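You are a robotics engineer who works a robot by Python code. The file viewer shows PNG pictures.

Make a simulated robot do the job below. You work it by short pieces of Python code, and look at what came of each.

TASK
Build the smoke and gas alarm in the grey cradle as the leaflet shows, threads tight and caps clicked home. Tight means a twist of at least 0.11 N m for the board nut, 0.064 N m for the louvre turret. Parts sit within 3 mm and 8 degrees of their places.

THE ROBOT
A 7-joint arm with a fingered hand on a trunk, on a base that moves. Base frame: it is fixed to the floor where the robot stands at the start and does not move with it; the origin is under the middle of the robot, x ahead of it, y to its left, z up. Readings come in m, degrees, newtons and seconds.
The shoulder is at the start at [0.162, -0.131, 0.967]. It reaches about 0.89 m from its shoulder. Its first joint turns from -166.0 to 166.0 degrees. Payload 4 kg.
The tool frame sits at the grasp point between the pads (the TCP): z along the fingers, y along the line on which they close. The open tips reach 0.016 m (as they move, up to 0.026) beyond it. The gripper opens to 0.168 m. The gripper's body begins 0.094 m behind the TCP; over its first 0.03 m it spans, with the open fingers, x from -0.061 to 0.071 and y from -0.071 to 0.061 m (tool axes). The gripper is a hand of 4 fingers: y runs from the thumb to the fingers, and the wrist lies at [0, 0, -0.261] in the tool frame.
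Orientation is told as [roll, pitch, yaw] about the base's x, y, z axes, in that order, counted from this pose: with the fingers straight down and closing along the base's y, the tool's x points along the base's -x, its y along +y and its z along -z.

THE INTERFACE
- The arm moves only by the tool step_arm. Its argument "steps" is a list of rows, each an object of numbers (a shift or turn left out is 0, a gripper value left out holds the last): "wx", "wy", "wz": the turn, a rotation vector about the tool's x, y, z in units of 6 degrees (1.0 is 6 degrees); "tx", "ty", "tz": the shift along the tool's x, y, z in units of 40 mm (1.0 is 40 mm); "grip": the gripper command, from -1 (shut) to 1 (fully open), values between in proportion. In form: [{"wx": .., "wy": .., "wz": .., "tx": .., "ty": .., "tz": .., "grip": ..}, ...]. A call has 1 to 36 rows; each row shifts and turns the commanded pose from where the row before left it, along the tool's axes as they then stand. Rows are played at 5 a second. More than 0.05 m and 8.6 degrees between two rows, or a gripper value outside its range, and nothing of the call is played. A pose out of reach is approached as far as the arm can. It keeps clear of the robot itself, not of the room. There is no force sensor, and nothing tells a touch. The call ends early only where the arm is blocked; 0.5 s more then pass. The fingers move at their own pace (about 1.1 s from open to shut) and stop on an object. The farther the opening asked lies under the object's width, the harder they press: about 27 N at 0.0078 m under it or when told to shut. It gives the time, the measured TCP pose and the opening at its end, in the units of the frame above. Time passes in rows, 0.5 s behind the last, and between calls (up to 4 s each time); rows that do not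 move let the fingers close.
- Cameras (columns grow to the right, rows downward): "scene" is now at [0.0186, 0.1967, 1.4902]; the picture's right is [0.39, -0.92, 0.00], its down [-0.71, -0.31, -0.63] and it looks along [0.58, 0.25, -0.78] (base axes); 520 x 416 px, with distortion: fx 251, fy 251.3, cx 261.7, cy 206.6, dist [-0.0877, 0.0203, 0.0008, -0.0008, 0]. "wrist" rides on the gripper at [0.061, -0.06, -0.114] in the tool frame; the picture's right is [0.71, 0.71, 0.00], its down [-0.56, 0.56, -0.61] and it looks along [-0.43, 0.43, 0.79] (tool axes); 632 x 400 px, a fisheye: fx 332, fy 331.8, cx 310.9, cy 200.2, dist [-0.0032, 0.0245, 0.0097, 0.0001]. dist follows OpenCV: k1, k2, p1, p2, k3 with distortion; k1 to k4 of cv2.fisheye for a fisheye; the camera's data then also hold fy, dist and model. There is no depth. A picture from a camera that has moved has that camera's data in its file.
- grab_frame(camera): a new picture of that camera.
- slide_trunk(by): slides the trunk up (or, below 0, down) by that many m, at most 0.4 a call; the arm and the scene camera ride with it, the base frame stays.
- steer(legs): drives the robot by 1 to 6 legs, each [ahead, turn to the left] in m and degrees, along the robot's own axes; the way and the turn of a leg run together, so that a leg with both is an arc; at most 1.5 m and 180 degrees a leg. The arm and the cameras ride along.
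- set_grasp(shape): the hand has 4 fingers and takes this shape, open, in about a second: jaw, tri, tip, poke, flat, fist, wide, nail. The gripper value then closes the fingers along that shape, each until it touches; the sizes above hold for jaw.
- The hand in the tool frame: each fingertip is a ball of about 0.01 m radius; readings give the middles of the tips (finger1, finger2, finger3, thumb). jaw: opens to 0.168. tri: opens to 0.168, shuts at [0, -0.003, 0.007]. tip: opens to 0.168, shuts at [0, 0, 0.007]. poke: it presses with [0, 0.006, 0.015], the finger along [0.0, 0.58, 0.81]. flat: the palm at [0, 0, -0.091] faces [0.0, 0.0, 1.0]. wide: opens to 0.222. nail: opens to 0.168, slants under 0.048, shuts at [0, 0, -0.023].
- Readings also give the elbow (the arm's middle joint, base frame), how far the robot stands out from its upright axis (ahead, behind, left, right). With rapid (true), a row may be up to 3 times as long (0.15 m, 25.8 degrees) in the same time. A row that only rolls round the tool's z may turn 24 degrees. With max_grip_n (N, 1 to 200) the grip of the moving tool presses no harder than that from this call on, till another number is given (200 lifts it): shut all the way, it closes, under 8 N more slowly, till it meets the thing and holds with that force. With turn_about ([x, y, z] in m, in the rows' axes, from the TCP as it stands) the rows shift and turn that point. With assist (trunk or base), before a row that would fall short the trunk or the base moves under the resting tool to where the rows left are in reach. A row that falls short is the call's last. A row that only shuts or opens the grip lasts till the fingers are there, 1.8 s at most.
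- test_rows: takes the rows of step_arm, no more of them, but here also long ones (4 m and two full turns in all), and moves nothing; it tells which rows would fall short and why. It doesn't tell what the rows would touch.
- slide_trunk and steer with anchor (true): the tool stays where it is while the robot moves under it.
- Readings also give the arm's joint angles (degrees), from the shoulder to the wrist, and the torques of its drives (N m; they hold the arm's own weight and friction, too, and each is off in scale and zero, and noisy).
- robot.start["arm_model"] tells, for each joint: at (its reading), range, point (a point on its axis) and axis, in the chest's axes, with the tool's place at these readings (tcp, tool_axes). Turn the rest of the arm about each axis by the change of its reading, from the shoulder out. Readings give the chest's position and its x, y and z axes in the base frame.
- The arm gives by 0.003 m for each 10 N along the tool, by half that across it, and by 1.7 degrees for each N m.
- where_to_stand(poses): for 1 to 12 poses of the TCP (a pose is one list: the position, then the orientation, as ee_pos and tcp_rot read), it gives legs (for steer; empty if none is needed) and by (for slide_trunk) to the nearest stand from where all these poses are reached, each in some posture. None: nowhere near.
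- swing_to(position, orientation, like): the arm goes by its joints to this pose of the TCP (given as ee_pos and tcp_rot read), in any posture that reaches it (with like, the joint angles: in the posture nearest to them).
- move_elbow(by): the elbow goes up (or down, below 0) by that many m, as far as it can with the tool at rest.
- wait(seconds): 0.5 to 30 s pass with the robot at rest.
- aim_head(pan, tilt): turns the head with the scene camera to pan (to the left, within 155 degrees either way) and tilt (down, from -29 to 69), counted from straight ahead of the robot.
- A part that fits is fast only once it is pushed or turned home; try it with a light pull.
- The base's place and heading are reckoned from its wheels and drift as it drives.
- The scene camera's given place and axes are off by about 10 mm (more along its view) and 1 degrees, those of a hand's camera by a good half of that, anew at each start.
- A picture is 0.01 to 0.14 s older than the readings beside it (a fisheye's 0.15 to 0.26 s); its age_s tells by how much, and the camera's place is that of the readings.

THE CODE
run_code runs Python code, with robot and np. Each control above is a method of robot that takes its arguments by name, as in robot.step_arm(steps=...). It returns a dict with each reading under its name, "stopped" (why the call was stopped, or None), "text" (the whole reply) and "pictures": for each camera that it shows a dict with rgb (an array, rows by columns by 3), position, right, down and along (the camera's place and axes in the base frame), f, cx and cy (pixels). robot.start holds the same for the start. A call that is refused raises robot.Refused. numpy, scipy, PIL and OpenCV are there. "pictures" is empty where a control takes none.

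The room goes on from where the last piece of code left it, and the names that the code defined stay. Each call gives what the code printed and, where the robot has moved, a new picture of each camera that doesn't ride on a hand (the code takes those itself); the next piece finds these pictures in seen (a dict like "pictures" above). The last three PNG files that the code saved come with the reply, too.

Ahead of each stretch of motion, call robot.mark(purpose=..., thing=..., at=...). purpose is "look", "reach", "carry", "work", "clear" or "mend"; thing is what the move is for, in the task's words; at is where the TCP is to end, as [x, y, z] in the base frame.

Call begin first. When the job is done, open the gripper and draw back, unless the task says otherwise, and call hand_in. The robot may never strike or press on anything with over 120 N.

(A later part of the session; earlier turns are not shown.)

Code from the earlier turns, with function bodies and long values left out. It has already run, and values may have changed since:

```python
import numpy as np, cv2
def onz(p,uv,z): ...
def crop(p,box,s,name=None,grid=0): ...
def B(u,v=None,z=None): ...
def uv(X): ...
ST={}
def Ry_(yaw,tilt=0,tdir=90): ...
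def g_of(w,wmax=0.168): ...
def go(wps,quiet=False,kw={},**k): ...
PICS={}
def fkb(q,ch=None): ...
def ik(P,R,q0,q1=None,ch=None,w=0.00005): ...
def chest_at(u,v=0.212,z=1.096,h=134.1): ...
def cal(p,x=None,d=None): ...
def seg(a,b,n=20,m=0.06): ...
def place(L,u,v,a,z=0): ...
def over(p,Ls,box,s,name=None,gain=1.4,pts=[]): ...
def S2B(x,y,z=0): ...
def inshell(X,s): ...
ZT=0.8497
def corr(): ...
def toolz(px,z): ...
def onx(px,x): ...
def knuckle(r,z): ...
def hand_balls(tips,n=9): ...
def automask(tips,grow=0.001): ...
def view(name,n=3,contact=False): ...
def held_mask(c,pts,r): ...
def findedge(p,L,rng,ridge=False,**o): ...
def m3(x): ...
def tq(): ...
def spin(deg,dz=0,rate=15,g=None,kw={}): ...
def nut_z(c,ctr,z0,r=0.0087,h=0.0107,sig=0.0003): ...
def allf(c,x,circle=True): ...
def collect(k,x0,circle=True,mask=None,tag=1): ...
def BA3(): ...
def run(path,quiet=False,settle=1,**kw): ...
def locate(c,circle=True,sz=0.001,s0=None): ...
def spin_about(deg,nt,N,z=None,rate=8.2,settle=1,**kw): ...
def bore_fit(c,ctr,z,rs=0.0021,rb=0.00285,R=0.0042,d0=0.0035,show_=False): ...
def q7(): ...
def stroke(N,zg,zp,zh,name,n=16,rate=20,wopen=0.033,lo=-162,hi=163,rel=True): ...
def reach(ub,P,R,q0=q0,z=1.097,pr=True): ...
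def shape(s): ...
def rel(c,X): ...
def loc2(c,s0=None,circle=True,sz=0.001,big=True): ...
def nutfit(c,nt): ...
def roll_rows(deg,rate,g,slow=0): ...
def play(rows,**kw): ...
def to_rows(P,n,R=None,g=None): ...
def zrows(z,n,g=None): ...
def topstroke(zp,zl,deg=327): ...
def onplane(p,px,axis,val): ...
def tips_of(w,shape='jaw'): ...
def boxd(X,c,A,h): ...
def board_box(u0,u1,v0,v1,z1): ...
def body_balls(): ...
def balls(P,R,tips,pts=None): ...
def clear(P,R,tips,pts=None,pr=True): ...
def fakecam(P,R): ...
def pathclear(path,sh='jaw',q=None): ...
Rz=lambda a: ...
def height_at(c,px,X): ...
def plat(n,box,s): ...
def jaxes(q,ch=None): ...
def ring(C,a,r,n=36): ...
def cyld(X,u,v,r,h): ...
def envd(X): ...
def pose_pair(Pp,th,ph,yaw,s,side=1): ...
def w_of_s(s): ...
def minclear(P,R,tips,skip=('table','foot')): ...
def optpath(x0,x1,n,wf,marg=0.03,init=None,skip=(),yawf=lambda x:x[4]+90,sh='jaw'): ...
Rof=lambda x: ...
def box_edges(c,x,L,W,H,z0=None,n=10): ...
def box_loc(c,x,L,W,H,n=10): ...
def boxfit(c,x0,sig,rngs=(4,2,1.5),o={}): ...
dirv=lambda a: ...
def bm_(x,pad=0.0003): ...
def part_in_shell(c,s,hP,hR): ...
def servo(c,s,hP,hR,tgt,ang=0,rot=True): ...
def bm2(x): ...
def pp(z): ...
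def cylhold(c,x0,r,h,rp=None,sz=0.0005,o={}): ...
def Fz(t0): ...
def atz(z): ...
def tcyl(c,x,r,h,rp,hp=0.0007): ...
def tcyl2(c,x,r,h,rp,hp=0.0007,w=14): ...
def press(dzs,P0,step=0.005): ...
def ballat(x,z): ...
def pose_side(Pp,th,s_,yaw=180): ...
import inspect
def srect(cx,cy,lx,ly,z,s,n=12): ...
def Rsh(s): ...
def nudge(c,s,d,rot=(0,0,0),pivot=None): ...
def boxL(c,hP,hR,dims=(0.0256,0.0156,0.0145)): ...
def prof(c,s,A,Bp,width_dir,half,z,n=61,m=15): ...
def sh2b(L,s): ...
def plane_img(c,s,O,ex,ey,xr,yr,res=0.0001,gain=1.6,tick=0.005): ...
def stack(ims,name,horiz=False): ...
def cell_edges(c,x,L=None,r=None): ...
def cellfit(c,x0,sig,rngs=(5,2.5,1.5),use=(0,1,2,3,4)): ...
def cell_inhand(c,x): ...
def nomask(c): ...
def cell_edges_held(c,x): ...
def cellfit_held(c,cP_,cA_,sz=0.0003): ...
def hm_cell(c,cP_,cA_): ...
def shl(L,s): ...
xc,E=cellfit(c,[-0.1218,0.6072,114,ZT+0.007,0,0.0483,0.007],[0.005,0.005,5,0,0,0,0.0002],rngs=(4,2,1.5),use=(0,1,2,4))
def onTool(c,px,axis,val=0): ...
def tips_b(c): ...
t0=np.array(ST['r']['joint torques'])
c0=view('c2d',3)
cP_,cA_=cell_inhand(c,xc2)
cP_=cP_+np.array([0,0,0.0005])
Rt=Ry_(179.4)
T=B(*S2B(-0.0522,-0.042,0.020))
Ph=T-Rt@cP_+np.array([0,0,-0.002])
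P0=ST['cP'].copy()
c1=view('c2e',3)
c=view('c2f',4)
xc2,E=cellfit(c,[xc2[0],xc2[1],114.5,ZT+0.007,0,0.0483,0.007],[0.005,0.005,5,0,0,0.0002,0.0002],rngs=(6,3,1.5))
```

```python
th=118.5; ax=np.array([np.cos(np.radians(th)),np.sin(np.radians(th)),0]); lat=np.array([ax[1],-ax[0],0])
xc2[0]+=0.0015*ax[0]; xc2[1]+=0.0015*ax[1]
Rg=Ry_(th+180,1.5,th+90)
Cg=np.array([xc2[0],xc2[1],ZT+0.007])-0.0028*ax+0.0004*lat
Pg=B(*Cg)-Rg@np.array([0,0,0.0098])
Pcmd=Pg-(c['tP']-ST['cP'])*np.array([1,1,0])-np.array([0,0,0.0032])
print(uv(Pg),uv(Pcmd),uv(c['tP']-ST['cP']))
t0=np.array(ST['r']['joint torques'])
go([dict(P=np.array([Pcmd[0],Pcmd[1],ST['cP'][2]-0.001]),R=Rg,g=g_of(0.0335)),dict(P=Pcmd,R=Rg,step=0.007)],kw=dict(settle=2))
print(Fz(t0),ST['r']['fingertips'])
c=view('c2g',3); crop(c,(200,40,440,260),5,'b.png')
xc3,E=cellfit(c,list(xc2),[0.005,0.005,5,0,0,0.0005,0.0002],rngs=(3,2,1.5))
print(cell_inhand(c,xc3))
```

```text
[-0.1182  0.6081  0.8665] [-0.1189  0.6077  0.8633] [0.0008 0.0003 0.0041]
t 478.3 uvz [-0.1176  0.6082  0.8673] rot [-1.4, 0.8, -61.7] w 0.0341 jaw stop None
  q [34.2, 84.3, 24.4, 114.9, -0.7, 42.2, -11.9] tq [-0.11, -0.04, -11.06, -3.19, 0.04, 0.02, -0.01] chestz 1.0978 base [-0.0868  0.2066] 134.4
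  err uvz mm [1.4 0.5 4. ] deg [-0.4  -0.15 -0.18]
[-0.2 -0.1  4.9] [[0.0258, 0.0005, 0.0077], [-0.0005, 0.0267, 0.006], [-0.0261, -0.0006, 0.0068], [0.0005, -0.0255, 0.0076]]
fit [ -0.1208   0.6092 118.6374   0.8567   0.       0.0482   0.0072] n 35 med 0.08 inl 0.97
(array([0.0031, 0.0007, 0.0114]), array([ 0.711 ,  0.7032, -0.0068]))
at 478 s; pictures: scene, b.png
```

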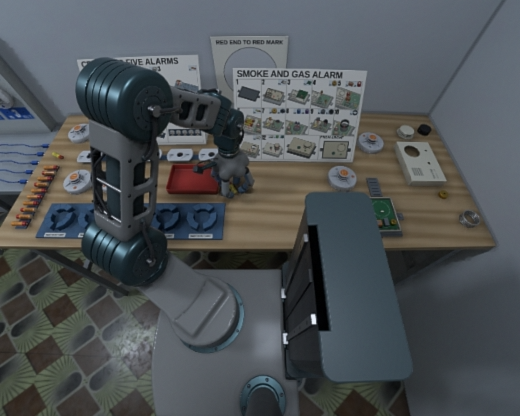

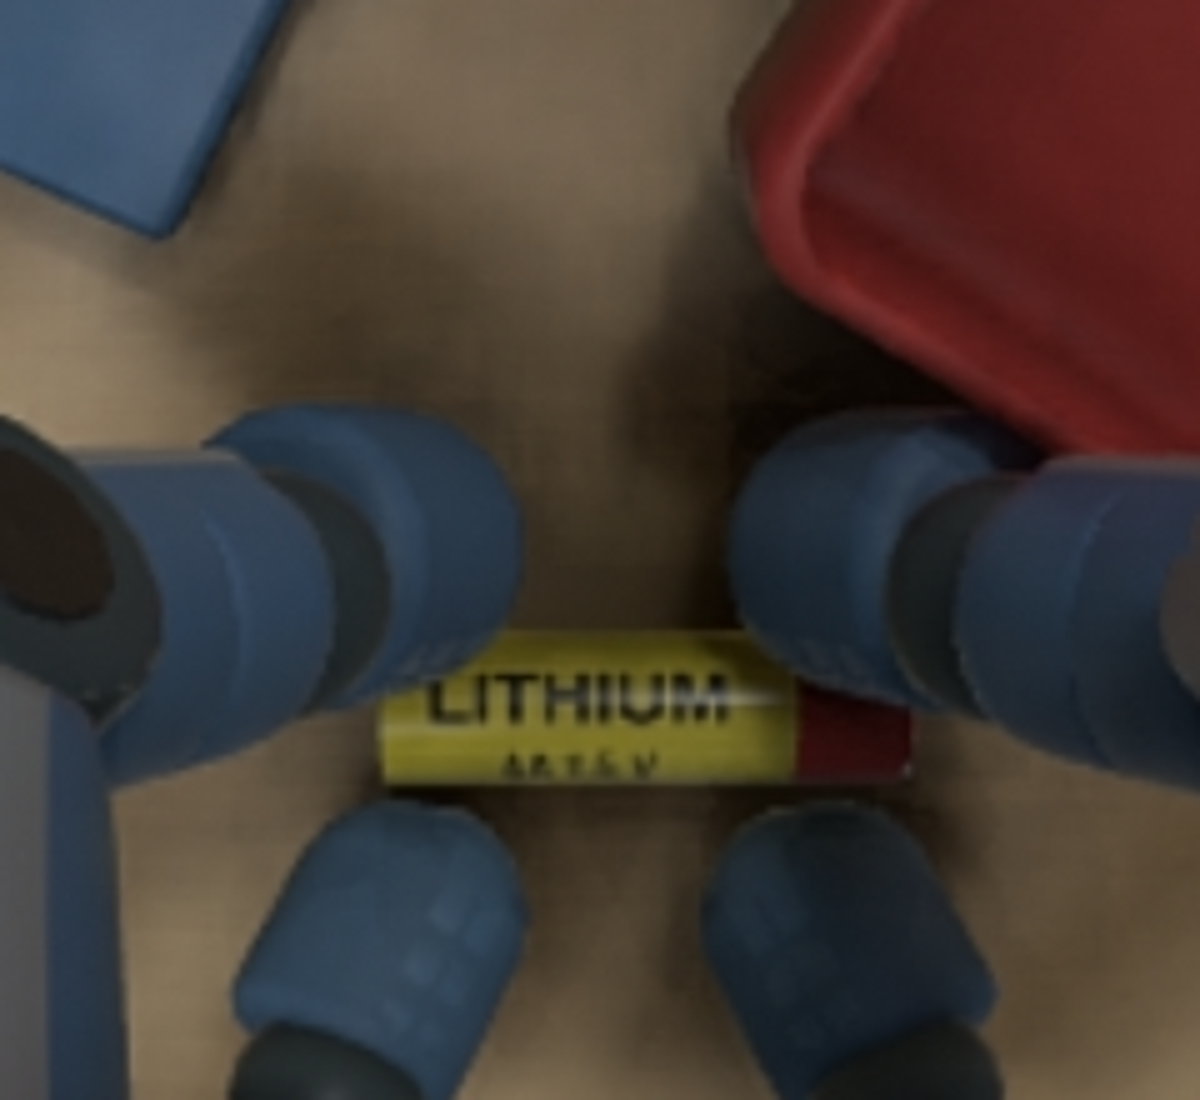

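```python
for nm,x0 in [('c1b',[0.1404,0.6605,-90.7]),('c2c',[-0.1215,0.6072,114.6]),('c2g',[-0.1208,0.6092,118.6])]:
    p=cal(nm)
    x_,E=cellfit(p,x0+[ZT+0.007,0,0.0485,0.0072],[0.005,0.005,5,0.01,0,0,0.0002],rngs=(3,2,1.5),use=(0,1,2,3))
    a,b=cell_inhand(p,x_); print(nm,'axial,lat(to cam),z',np.round([(a[0]+a[1])/1.414,(a[0]-a[1])/1.414,a[2]],4), 'read z',p['P'][2],'cmd',p['cP'][2].round(4), np.round(np.mean([t[2] for t in p['r']['fingertips']]),4))
```

```text
fit [  0.1414   0.6606 -90.6339   0.8554   0.       0.0485   0.007 ] n 52 med 0.15 inl 0.9
c1b axial,lat(to cam),z [-0.0004 -0.0002  0.0124] read z 0.87 cmd 0.866 0.0067
fit [ -0.12     0.6079 114.681    0.8539   0.       0.0485   0.0073] n 26 med 0.1 inl 1.0
c2c axial,lat(to cam),z [ 0.0026 -0.0012  0.014 ] read z 0.8695 cmd 0.8663 0.0067
fit [ -0.1201   0.6096 118.6286   0.8554   0.       0.0485   0.0073] n 30 med 0.07 inl 0.97
c2g axial,lat(to cam),z [0.0026 0.0008 0.0128] read z 0.8673 cmd 0.8633 0.007
at 478 s; pictures: none, as the robot has not moved
```

```python
Rg=Ry_(th+180,-0.2,th+90)
go([dict(P=ST['cP']+np.array([0,0,-0.0008])-B(*(0.0003*lat)),R=Rg)],kw=dict(settle=1),quiet=True)
print(Fz(t0))
play([dict(grip=-1),dict(),dict(),dict()],max_grip_n=6)
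print(Fz(t0),ST['r']['grip_width'])
c0=view('c2h',3); crop(c0,(200,40,440,260),5,'b.png')
P0=ST['cP'].copy()
go([dict(P=P0+np.array([0,0,0.014]),step=0.006)],kw=dict(settle=2))
c1=view('c2i',3); crop(c1,(200,40,440,260),5,'a.png'); print(ST['r']['fingertips'],ST['r']['grip_width'])
```

```text
err uvz mm [2.2 2.2 4.6] deg [-0.34  0.04 -0.1 ]
[-1.   0.4  6.1]
t 480.4 q7 -11.9 P [-0.1165  0.6077  0.8675] err [2.7 0.1 5. ] tq [0.12, -0.27, -11.02, -3.41, -0.23, -0.07, 0.0] tips [[20, 0, 6], [0, 20, 6], [-21, 0, 6], [0, -21, 6]]
[ 0.1 -1.   5.2] 0.0234
t 481.7 uvz [-0.1175  0.6078  0.8803] rot [-0.3, -0.3, -61.6] w 0.0228 jaw stop None
  q [33.0, 84.8, 22.0, 115.8, 0.4, 42.3, -12.0] tq [0.27, -0.24, -12.24, -4.47, 0.05, 0.06, 0.0] chestz 1.0977 base [-0.0868  0.2066] 134.4
  err uvz mm [1.8 0.2 3.8] deg [-0.47 -0.03 -0.1 ]
[[0.0199, 0.0003, 0.0064], [-0.0005, 0.0198, 0.0058], [-0.0207, -0.0002, 0.0056], [-0.0002, -0.0207, 0.0055]] 0.0228
at 482 s; pictures: scene, b.png, a.png
```

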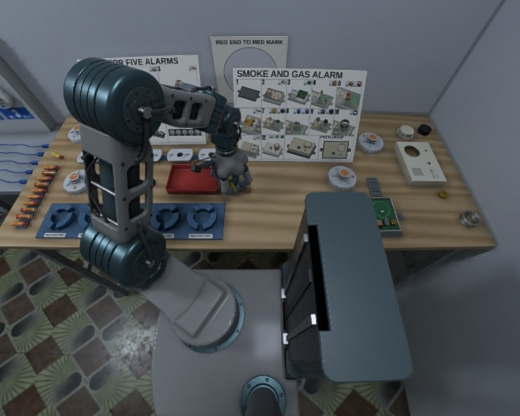

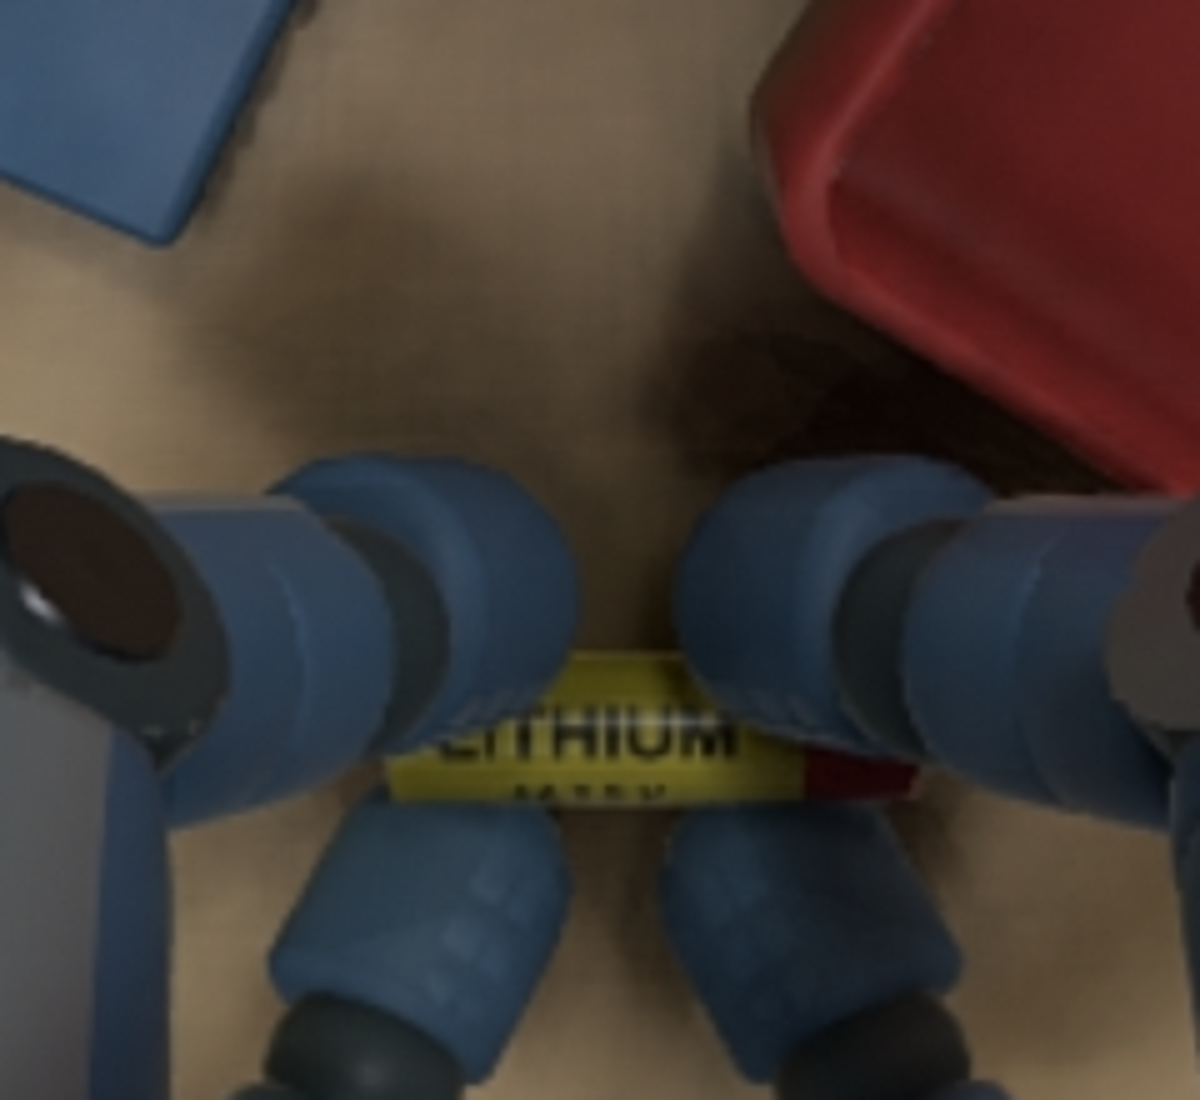

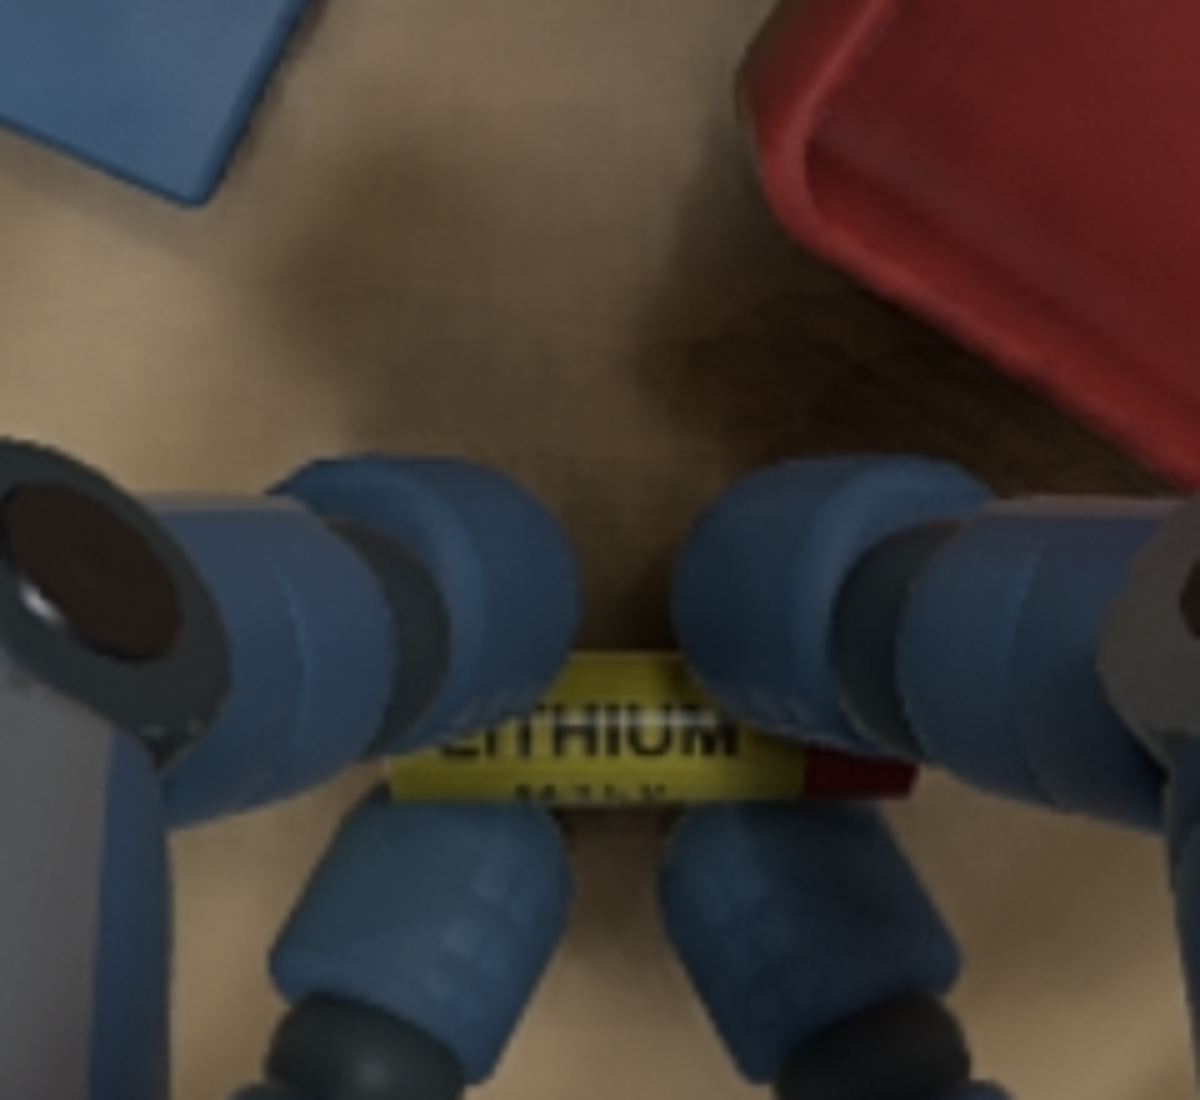

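```python
cP_=np.array([0.0022,0.0022,0.0113]); cA_=np.array([0.7071,0.7071,0])
xh,E=cellfit_held(c1,cP_,cA_); cP_,cA_=cell_inhand(c1,xh); print(cP_,cA_)
Rt=Ry_(179.4,5,-90); T=B(*S2B(-0.0522,-0.042,0.020)); Ph=T-Rt@cP_+B(-0.001,0,-0.002)
print(uv(Ph), uv(Rt@cA_))
robot.mark(purpose="carry",thing="AA cell",at=[float(a) for a in Ph+np.array([0,0,-0.012])])
P0=ST['cP'].copy()
go([dict(P=P0+B(0.004,0,0.025),step=0.012),dict(P=P0+B(0.05,-0.02,0.05),R=Ry_(285),step=0.03),dict(P=Ph+B(-0.01,0,0.025),R=Rt,step=0.035),dict(P=Ph,R=Rt,step=0.012)],kw=dict(settle=2))
c=view('c2j',4); crop(c,(0,0,632,400),2,'a.png'); print(ST['r']['fingertips'])
s=loc2(hm_cell(c,cP_,cA_)); xh,E=cellfit_held(c,cP_,cA_)
print(inshell(np.array([xh[0],xh[1],xh[3]]),s), xh[2]-s[2])
over(c,E,(240,55,420,215),7,'b.png',gain=1.8)
```

```text
fit [ -0.1189   0.6099 118.4029   0.8694  -0.3864   0.0487   0.007 ] n 47 med 0.12 inl 0.91
[0.0022 0.0026 0.0112] [ 0.7075  0.7067 -0.    ]
[0.2469 0.4598 0.9011] [ 1.     -0.0099  0.0009]
t 487.2 uvz [0.2483 0.4596 0.9043] rot [3.9, -3.5, 178.9] w 0.0229 jaw stop None
  q [73.8, 89.3, 38.7, 82.8, 10.1, 59.6, 53.6] tq [-0.22, -0.12, -16.85, -5.37, 0.14, 0.03, -0.03] chestz 1.0989 base [-0.0868  0.2066] 134.4
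  err uvz mm [ 1.5 -0.2  3.2] deg [-0.23 -0.22 -0.37]
[[0.0199, 0.0003, 0.0064], [-0.0005, 0.0198, 0.0058], [-0.0207, -0.0002, 0.0056], [-0.0003, -0.0192, 0.006]]
fit [ 0.304   0.501  -0.5115  0.8715] n 153 med 0.09 inl 0.95
fit [ 0.2515  0.4578 -0.3262  0.8934  0.2435  0.0484  0.0066] n 45 med 0.14 inl 1.0
[-0.0521 -0.0437  0.0218] 0.18525944367472236
at 487 s; pictures: scene, a.png, b.png
```

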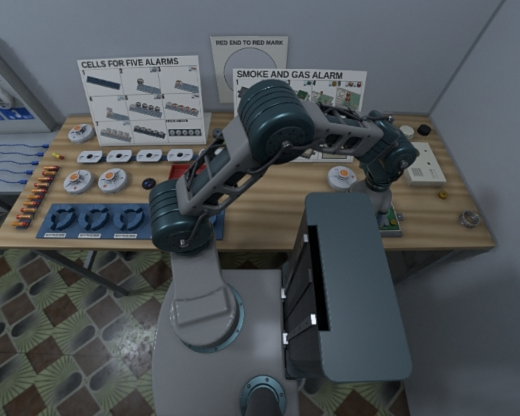

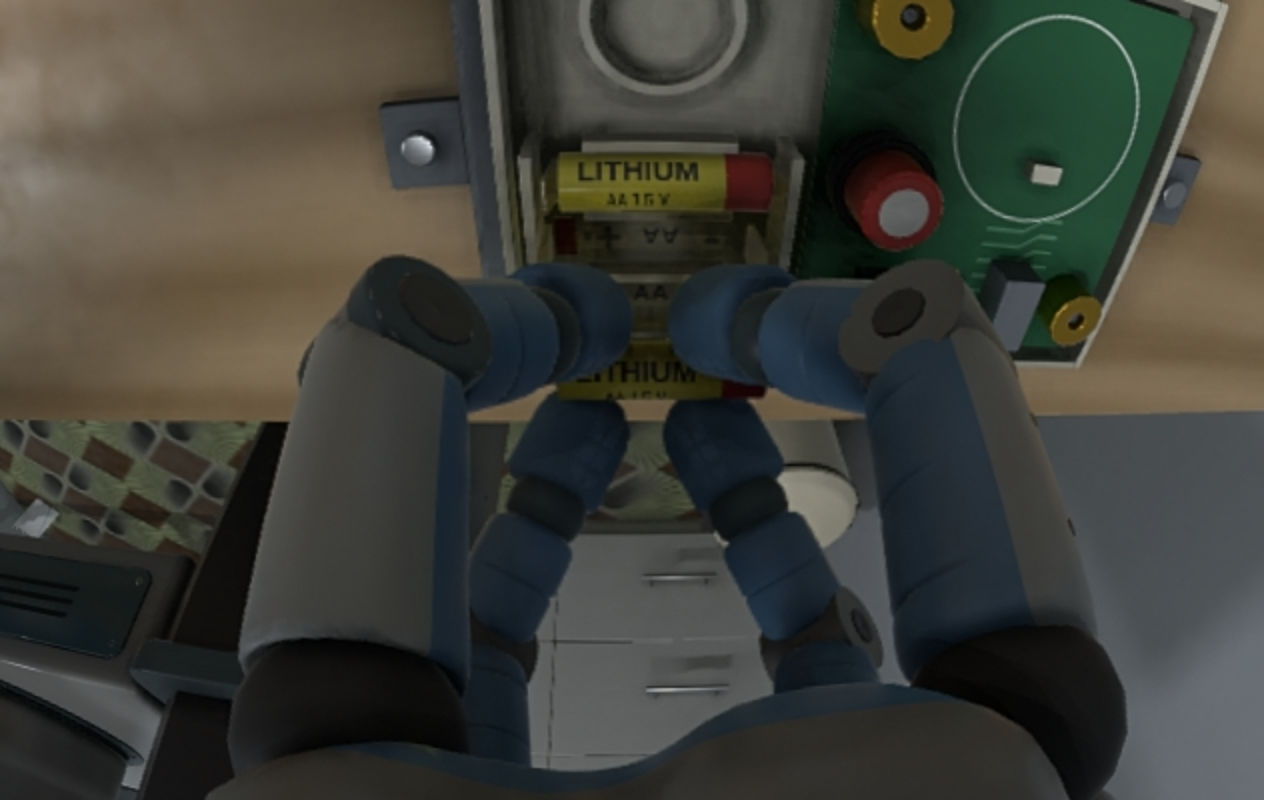

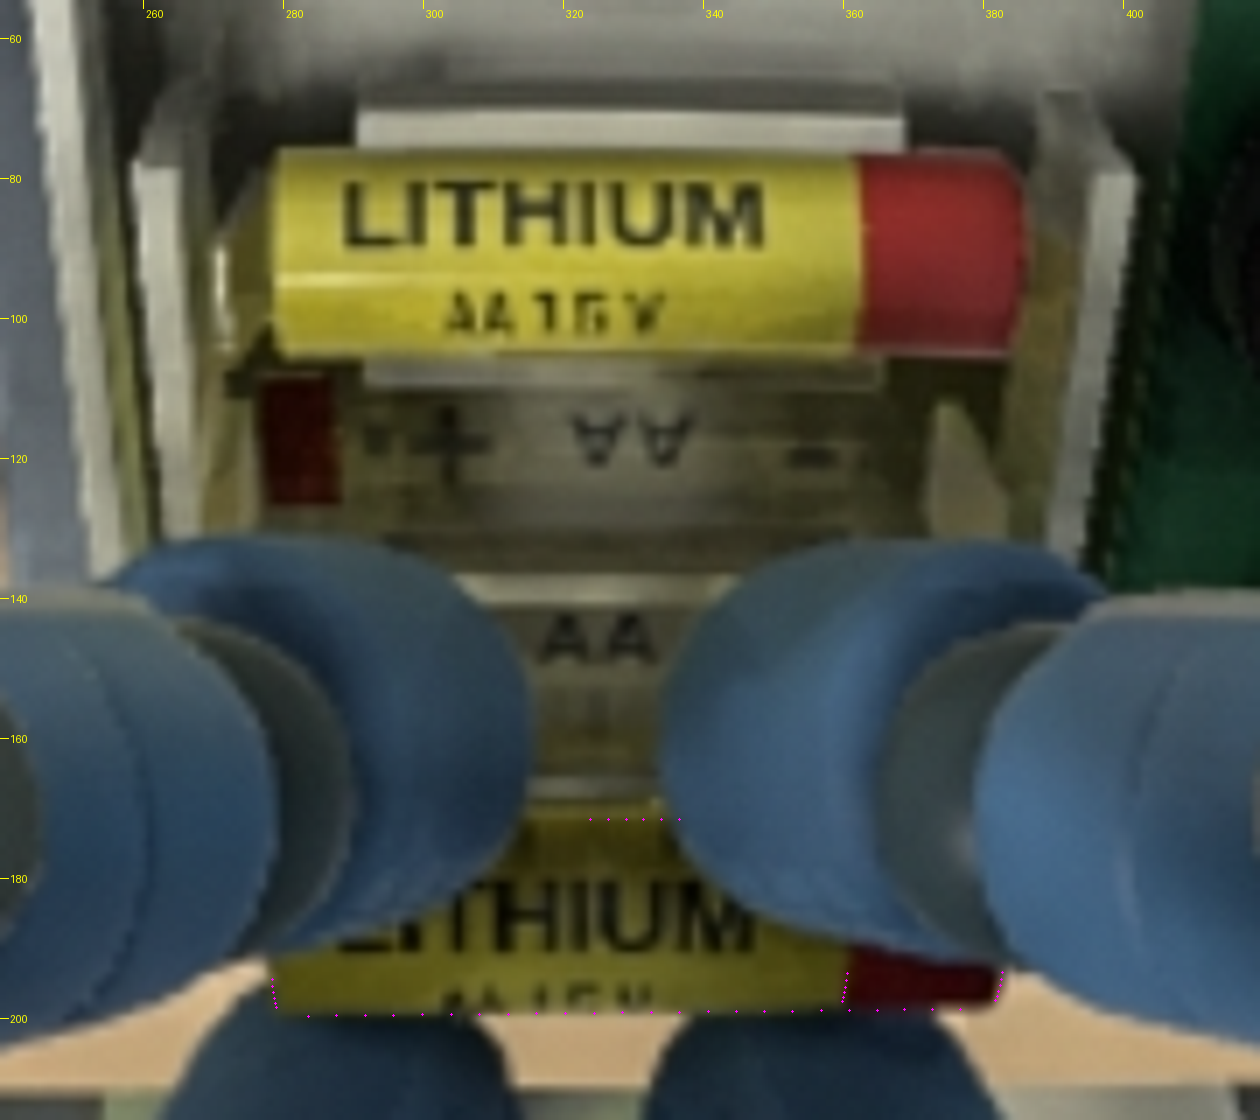

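```python
C=place(np.array([[-0.051,-0.006,-0.002]]),*s)[0]
xs,E=cellfit(c,[C[0],C[1],-0.7,C[2],0,0.0485,0.007],[0.003,0.003,0.5,0.0001,0.5,0.0003,0.0002],rngs=(4,2,1.5))
print('cell1 from the back',inshell(np.array([xs[0],xs[1],xs[3]]),s))
t0=np.array(ST['r']['joint torques'])
P1,R1=nudge(c,s,(0.0005,0.0011,-0.006))
P2,_=nudge(c,s,(0.0005,0.0011,-0.0158))
go([dict(P=P1,step=0.006),dict(P=P2,step=0.005)],kw=dict(settle=2))
print(Fz(t0),ST['r']['fingertips'])
c=view('c2k',4,contact=True)
s=loc2(hm_cell(c,cP_,cA_)); xh,E=cellfit_held(c,cP_,cA_)
print(inshell(np.array([xh[0],xh[1],xh[3]]),s), xh[2]-s[2])
crop(c,(200,60,440,260),5,'a.png')
```

```text
fit [ 0.2526  0.4959 -0.7778  0.8695  0.0553  0.0482  0.007 ] n 83 med 0.16 inl 0.95
cell1 from the back [-0.0513 -0.0056 -0.002 ]
t 489.2 uvz [0.249  0.461  0.8892] rot [3.9, -3.5, 178.9] w 0.0228 jaw stop None
  q [73.7, 89.3, 40.5, 83.1, 9.5, 57.5, 54.4] tq [0.15, -0.14, -16.72, -5.06, 0.18, 0.12, -0.01] chestz 1.0989 base [-0.0868  0.2066] 134.4
  err uvz mm [1.6 0.  3.9] deg [-0.23 -0.22 -0.37]
[0.3 0.4 0.3] [[0.0199, 0.0003, 0.0064], [-0.0005, 0.0198, 0.0058], [-0.0207, -0.0002, 0.0056], [-0.0003, -0.0192, 0.006]]
fit [ 0.3042  0.501  -0.4589  0.8715] n 137 med 0.08 inl 0.97
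fit [0.2524 0.46   0.0967 0.8777 0.2508 0.0483 0.0071] n 46 med 0.25 inl 0.98
[-0.0515 -0.0414  0.0062] 0.5555778854624476
at 489 s; pictures: scene, a.png
```

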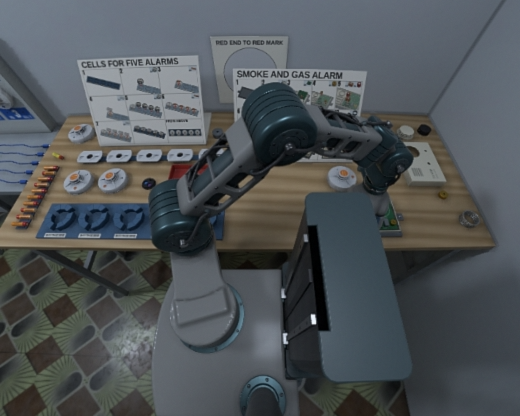

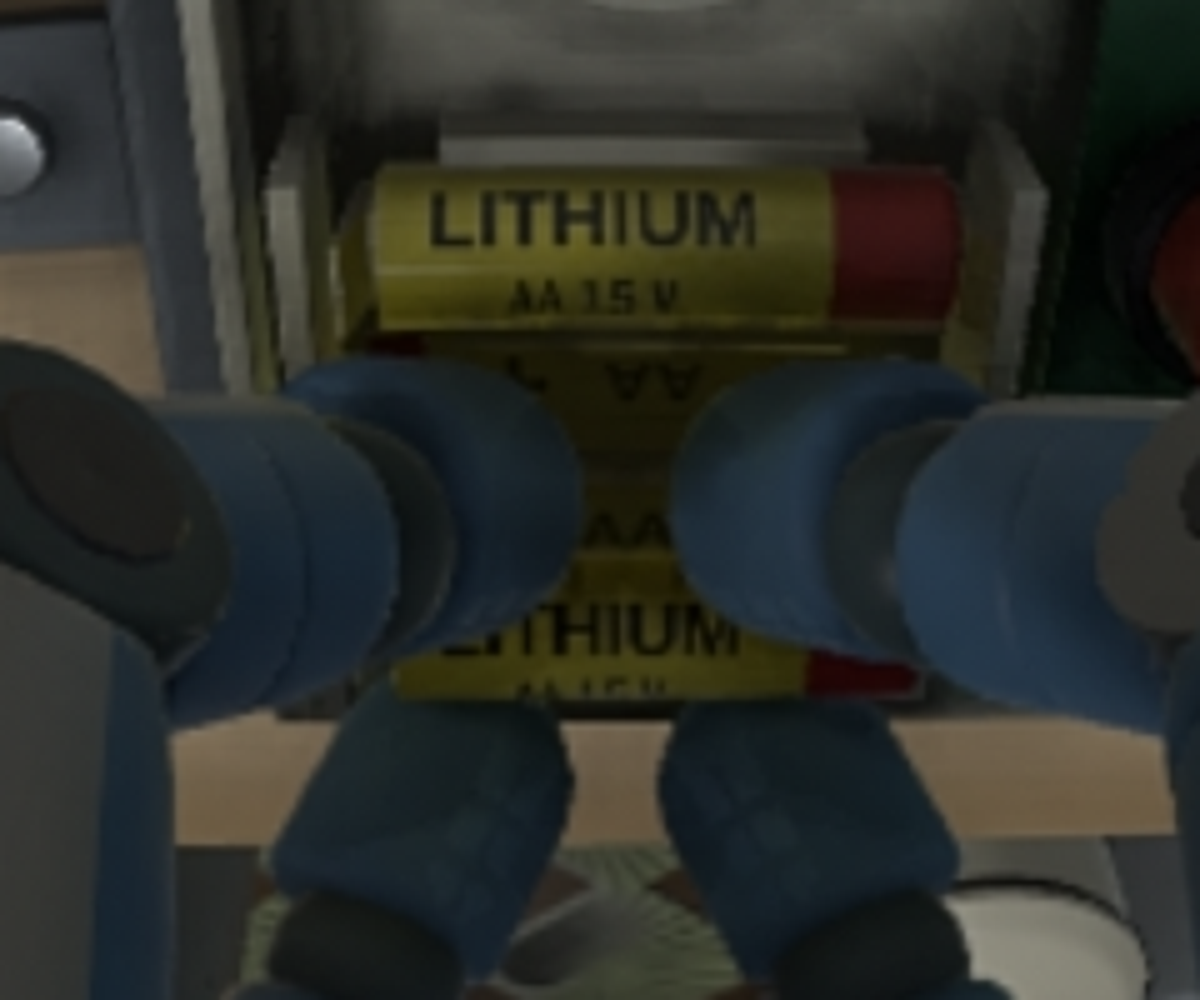

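```python
P0=ST['cP'].copy()
robot.mark(purpose="work",thing="AA cell",at=[float(a) for a in P0+np.array([0,0,0.004])])
go([dict(P=P0+np.array([0,0,-0.001]))],kw=dict(settle=0),quiet=True)
play([dict(grip=g_of(0.033)),dict()],max_grip_n=200)
go([dict(P=P0+B(0,0,0.016),R=Ry_(179.4),step=0.01)],kw=dict(settle=2),quiet=True)
c=view('c2l',4); s=loc2(c); crop(c,(200,60,440,260),5,'a.png'); print(inshell(uv(c['tP']),s))
```

```text
err uvz mm [ 1.4 -1.3  4. ] deg [-0.23 -0.22 -0.37]
t 491.4 q7 54.3 P [0.2492 0.4593 0.8883] err [ 1.8 -1.6  4. ] tq [-0.41, -0.56, -16.28, -4.46, -0.02, 0.39, 0.0] tips [[24, 0, 6], [0, 23, 6], [-24, 0, 5], [0, -23, 6]]
  err uvz mm [1.4 0.5 3.7] deg [-0.29 -0.28 -0.4 ]
fit [ 0.3045  0.5007 -0.4309  0.8716] n 150 med 0.11 inl 0.94
[-0.0562 -0.0397  0.0335]
at 493 s; pictures: scene, a.png
```

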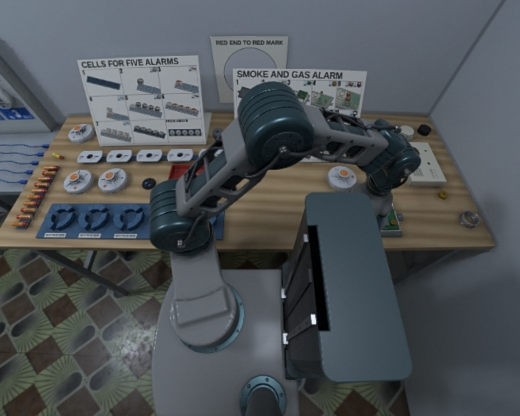

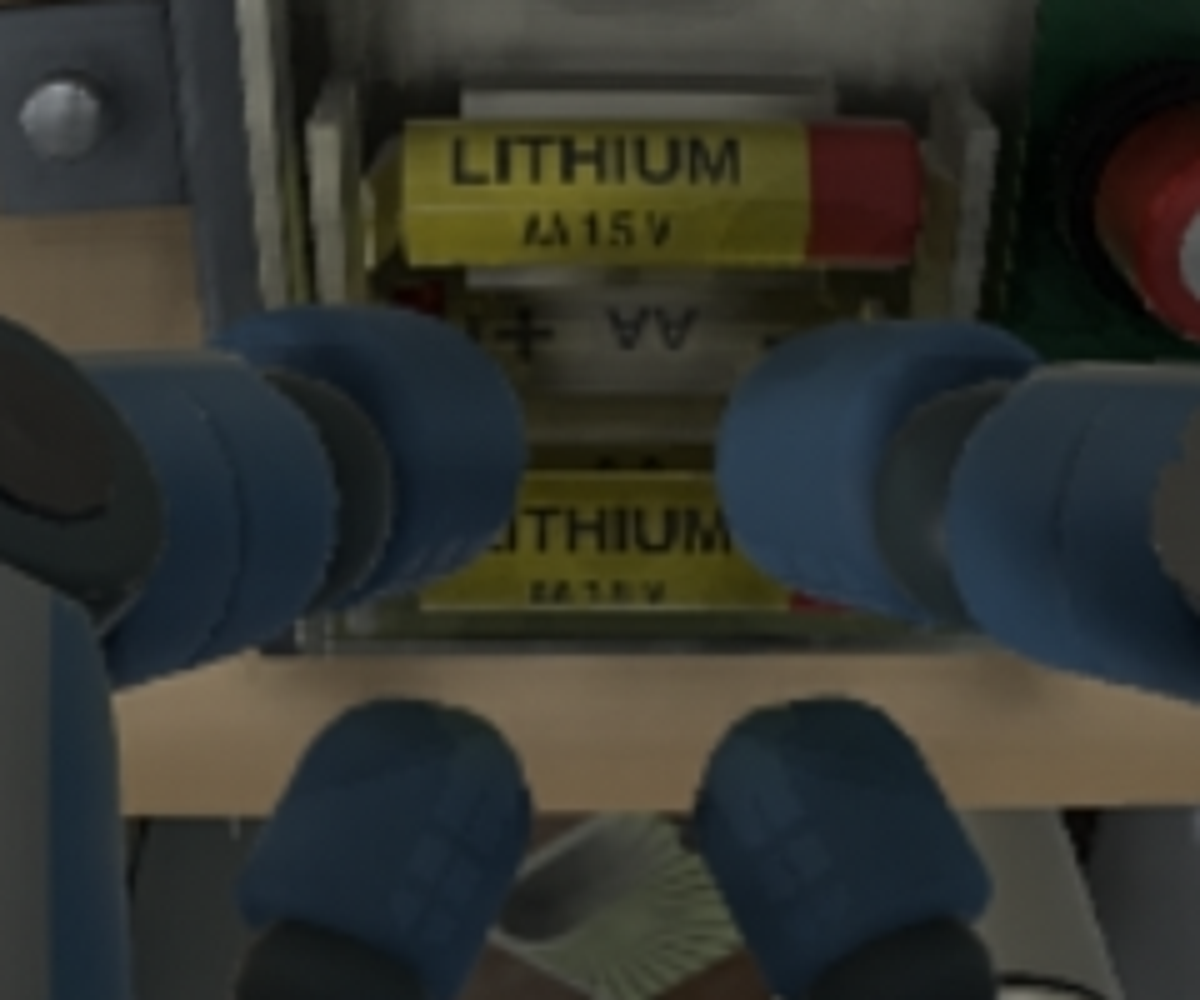

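```python
C=place(np.array([[-0.0515,-0.0418,0.005]]),*s)[0]
xs,E=cellfit(c,[C[0],C[1],-0.5,C[2],0,0.0483,0.007],[0.003,0.0005,0.5,0.005,5,0.0003,0.0002],rngs=(4,3,2))
print(inshell(np.array([xs[0],xs[1],xs[3]]),s))
P1,_=nudge(c,s,(0.0035,-0.0016,0.001))
go([dict(P=P1,g=-1)],kw=dict(settle=0,max_grip_n=200),quiet=True,ease=False)
play([dict(grip=-1)])
t0=np.array(ST['r']['joint torques'])
go([dict(P=P1+np.array([0,0,-0.0215]),step=0.005)],kw=dict(settle=1),quiet=True); print(Fz(t0),ST['r']['fingertips'])
c=view('c2m',3,contact=True); s=loc2(c); print(inshell(uv(c['tP']),s))
robot.mark(purpose="clear",thing="AA cell",at=[float(a) for a in P1+np.array([0,0,0.02])])
go([dict(P=P1+np.array([0,0,0.0]),step=0.015),dict(P=P1+B(-0.005,0.005,0.02),g=g_of(0.085))],kw=dict(settle=2),quiet=True)
c=view('c2n',5); s=loc2(c); crop(c,(200,20,440,220),5,'a.png')
C=place(np.array([[-0.0515,-0.0418,-0.002]]),*s)[0]
xs,E=cellfit(c,[C[0],C[1],-0.5,C[2],0,0.0483,0.007],[0.003,0.0003,0.5,0.005,5,0.0003,0.0002],rngs=(6,3,2))
print(inshell(np.array([xs[0],xs[1],xs[3]]),s))
```

```text
fit [ 0.2527  0.4594 -0.5211  0.8766  1.0417  0.0483  0.0073] n 21 med 0.06 inl 1.0
[-0.0515 -0.0417  0.005 ]
  err uvz mm [ 0.8 -0.   2.8] deg [-0.29 -0.28 -0.4 ]
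t 494.3 q7 57.3 P [0.2519 0.4592 0.9051] err [ 1.  -0.1  2.8] tq [0.27, -0.22, -16.45, -5.29, 0.01, 0.01, -0.01] tips [[12, 0, 9], [0, 11, 9], [-12, 0, 9], [1, -10, 9]]
  err uvz mm [ 1.1 -0.3 12.9] deg [-0.29 -0.42 -0.5 ]
[-3.4 -2.2 22.2] [[0.01, 0.0003, 0.0073], [0.0003, 0.0082, 0.0077], [-0.0098, -0.0007, 0.008], [-0.0003, -0.0075, 0.0071]]
fit [ 0.3044  0.501  -0.5168  0.8711] n 161 med 0.16 inl 0.96
[-0.0518 -0.0425  0.0227]
  err uvz mm [ 1.1 -0.6  3.1] deg [-0.36 -0.35 -0.4 ]
fit [ 0.3036  0.5003 -0.5815  0.872 ] n 148 med 0.07 inl 0.98
fit [ 0.2518  0.459  -0.7333  0.87    1.2468  0.0483  0.0069] n 69 med 0.14 inl 0.94
[-0.0514 -0.0419 -0.0019]
at 498 s; pictures: scene, a.png
```

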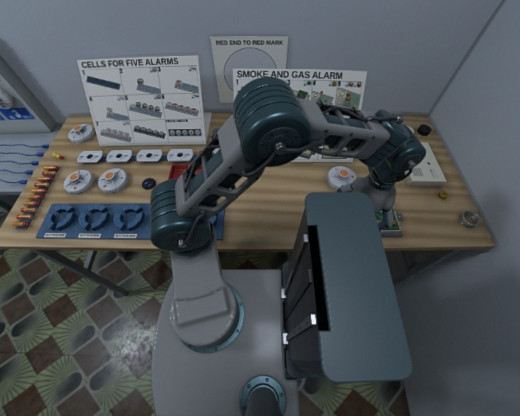

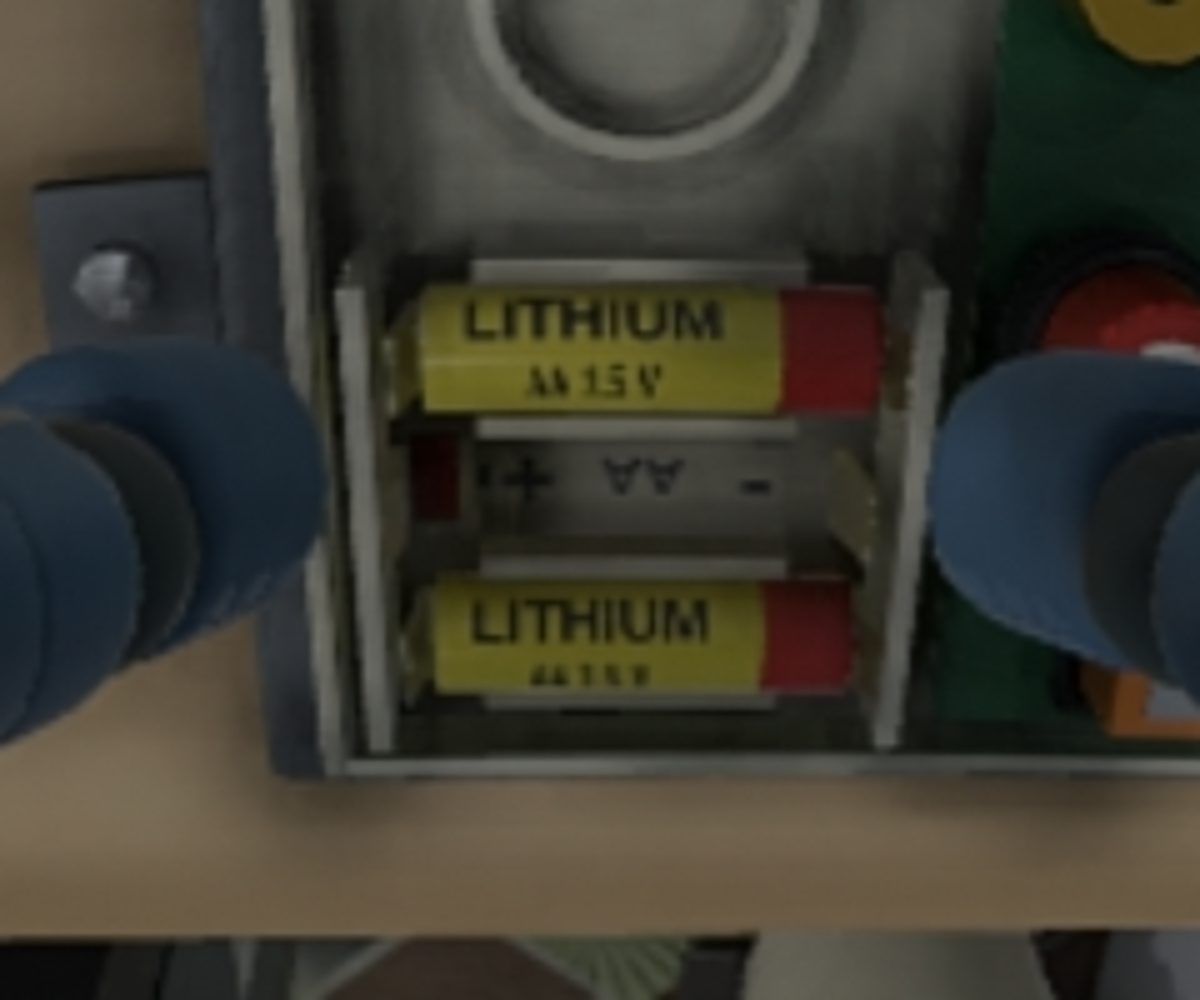

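```python
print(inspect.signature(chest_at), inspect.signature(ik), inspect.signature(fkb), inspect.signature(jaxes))
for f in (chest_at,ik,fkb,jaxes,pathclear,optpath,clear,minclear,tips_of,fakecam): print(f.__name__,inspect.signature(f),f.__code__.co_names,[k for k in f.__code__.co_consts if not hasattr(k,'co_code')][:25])
print(robot.start['arm_model'])
J=np.array([-0.147,0.209])
def platform_lines(z):
    return [seg((J[0]-0.06,J[1]+0.107,z),(J[0]+0.2,J[1]+0.107,z),30)]
for nm,fn in [('red1','a.png'),('w_rel','b.png')]:
    p=cal(nm); cz=p['r']['chest position'][2]
    over(p,platform_lines(cz-0.243),(0,0,632,400),2,fn,gain=2.2)
```

```text
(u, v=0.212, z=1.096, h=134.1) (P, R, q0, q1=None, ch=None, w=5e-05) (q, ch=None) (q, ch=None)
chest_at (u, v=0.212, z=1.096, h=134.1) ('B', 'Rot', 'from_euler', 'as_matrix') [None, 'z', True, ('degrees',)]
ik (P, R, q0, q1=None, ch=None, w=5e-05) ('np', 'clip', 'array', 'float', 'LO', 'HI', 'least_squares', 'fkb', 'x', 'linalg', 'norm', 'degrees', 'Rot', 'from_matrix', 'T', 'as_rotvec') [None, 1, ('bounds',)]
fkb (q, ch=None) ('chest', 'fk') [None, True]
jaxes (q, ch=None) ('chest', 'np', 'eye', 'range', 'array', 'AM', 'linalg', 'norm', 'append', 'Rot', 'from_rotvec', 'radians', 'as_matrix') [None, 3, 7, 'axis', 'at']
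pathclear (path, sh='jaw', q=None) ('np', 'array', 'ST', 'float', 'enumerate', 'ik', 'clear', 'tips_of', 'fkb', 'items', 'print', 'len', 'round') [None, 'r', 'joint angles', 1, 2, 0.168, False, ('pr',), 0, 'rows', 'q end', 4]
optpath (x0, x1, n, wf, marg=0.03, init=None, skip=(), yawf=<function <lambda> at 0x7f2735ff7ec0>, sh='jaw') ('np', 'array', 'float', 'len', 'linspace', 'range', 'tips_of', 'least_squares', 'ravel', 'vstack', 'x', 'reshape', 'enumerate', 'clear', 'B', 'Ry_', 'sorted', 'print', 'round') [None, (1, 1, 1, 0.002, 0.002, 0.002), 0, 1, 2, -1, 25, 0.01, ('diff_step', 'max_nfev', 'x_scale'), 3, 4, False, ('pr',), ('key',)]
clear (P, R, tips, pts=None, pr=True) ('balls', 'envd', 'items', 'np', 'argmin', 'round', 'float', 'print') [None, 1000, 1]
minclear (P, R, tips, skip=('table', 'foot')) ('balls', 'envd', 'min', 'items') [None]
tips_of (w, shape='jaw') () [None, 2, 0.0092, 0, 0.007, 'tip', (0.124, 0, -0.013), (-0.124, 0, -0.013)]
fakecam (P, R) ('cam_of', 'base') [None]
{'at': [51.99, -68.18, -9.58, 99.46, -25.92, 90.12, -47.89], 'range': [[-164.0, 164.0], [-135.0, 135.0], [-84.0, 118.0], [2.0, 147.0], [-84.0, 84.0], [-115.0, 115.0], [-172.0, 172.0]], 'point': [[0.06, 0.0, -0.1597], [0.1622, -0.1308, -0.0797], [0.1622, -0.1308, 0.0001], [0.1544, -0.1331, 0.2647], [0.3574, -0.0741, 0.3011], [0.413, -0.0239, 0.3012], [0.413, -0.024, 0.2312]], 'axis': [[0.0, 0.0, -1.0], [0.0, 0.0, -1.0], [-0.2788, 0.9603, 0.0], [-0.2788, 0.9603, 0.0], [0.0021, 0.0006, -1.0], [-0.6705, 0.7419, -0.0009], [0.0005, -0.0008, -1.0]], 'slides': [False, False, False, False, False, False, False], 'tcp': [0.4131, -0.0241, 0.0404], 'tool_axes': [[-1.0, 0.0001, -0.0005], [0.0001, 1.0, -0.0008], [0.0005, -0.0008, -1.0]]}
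at 498 s; pictures: a.png, b.png
```

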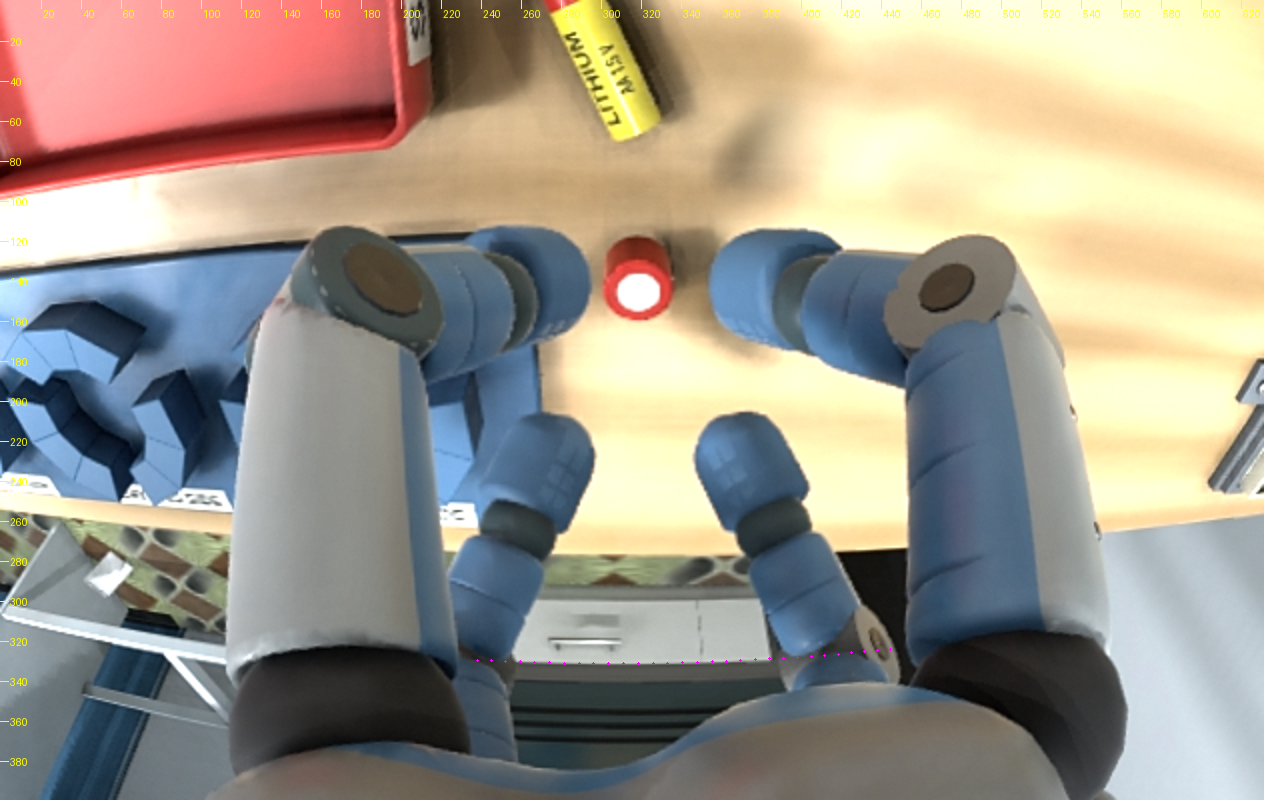

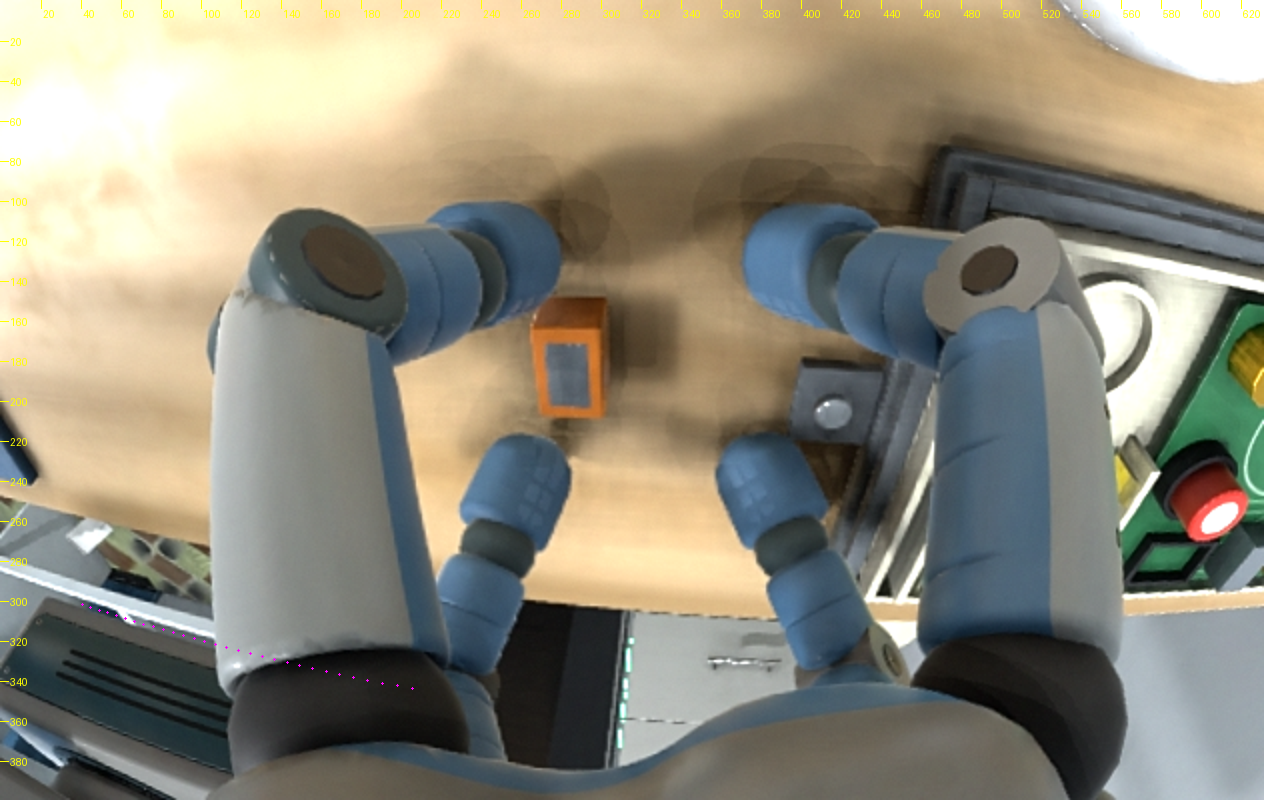

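```python
p=cal('c2j')
for z in (0.0,0.3,0.45,0.6): print('bin lid',z,uv(onz(p,np.array([815,500])/2,z)).round(2))
print('cabinet foot',uv(onz(p,np.array([650,522])/2,0.0)).round(2))
p=cal('red1'); print('cabinet foot',uv(onz(p,np.array([640,585])/2,0.0)).round(2))
crop(robot.start['pictures']['scene'],(0,0,520,416),2,'a.png')
p=cal('w_bh'); crop(p,(0,0,632,400),2,'b.png')
print([k for k in PICS if PICS[k].get('model')!='fisheye'])
```

```text
bin lid 0.0 [ 0.73 -0.75  0.  ]
bin lid 0.3 [ 0.58 -0.36  0.3 ]
bin lid 0.45 [ 0.51 -0.17  0.45]
bin lid 0.6 [0.44 0.03 0.6 ]
cabinet foot [ 0.31 -0.81  0.  ]
cabinet foot [-0.06 -0.78  0.  ]
['sc_m09', 'sc_back1', 'sc_brown5']
at 498 s; pictures: a.png, b.png
```

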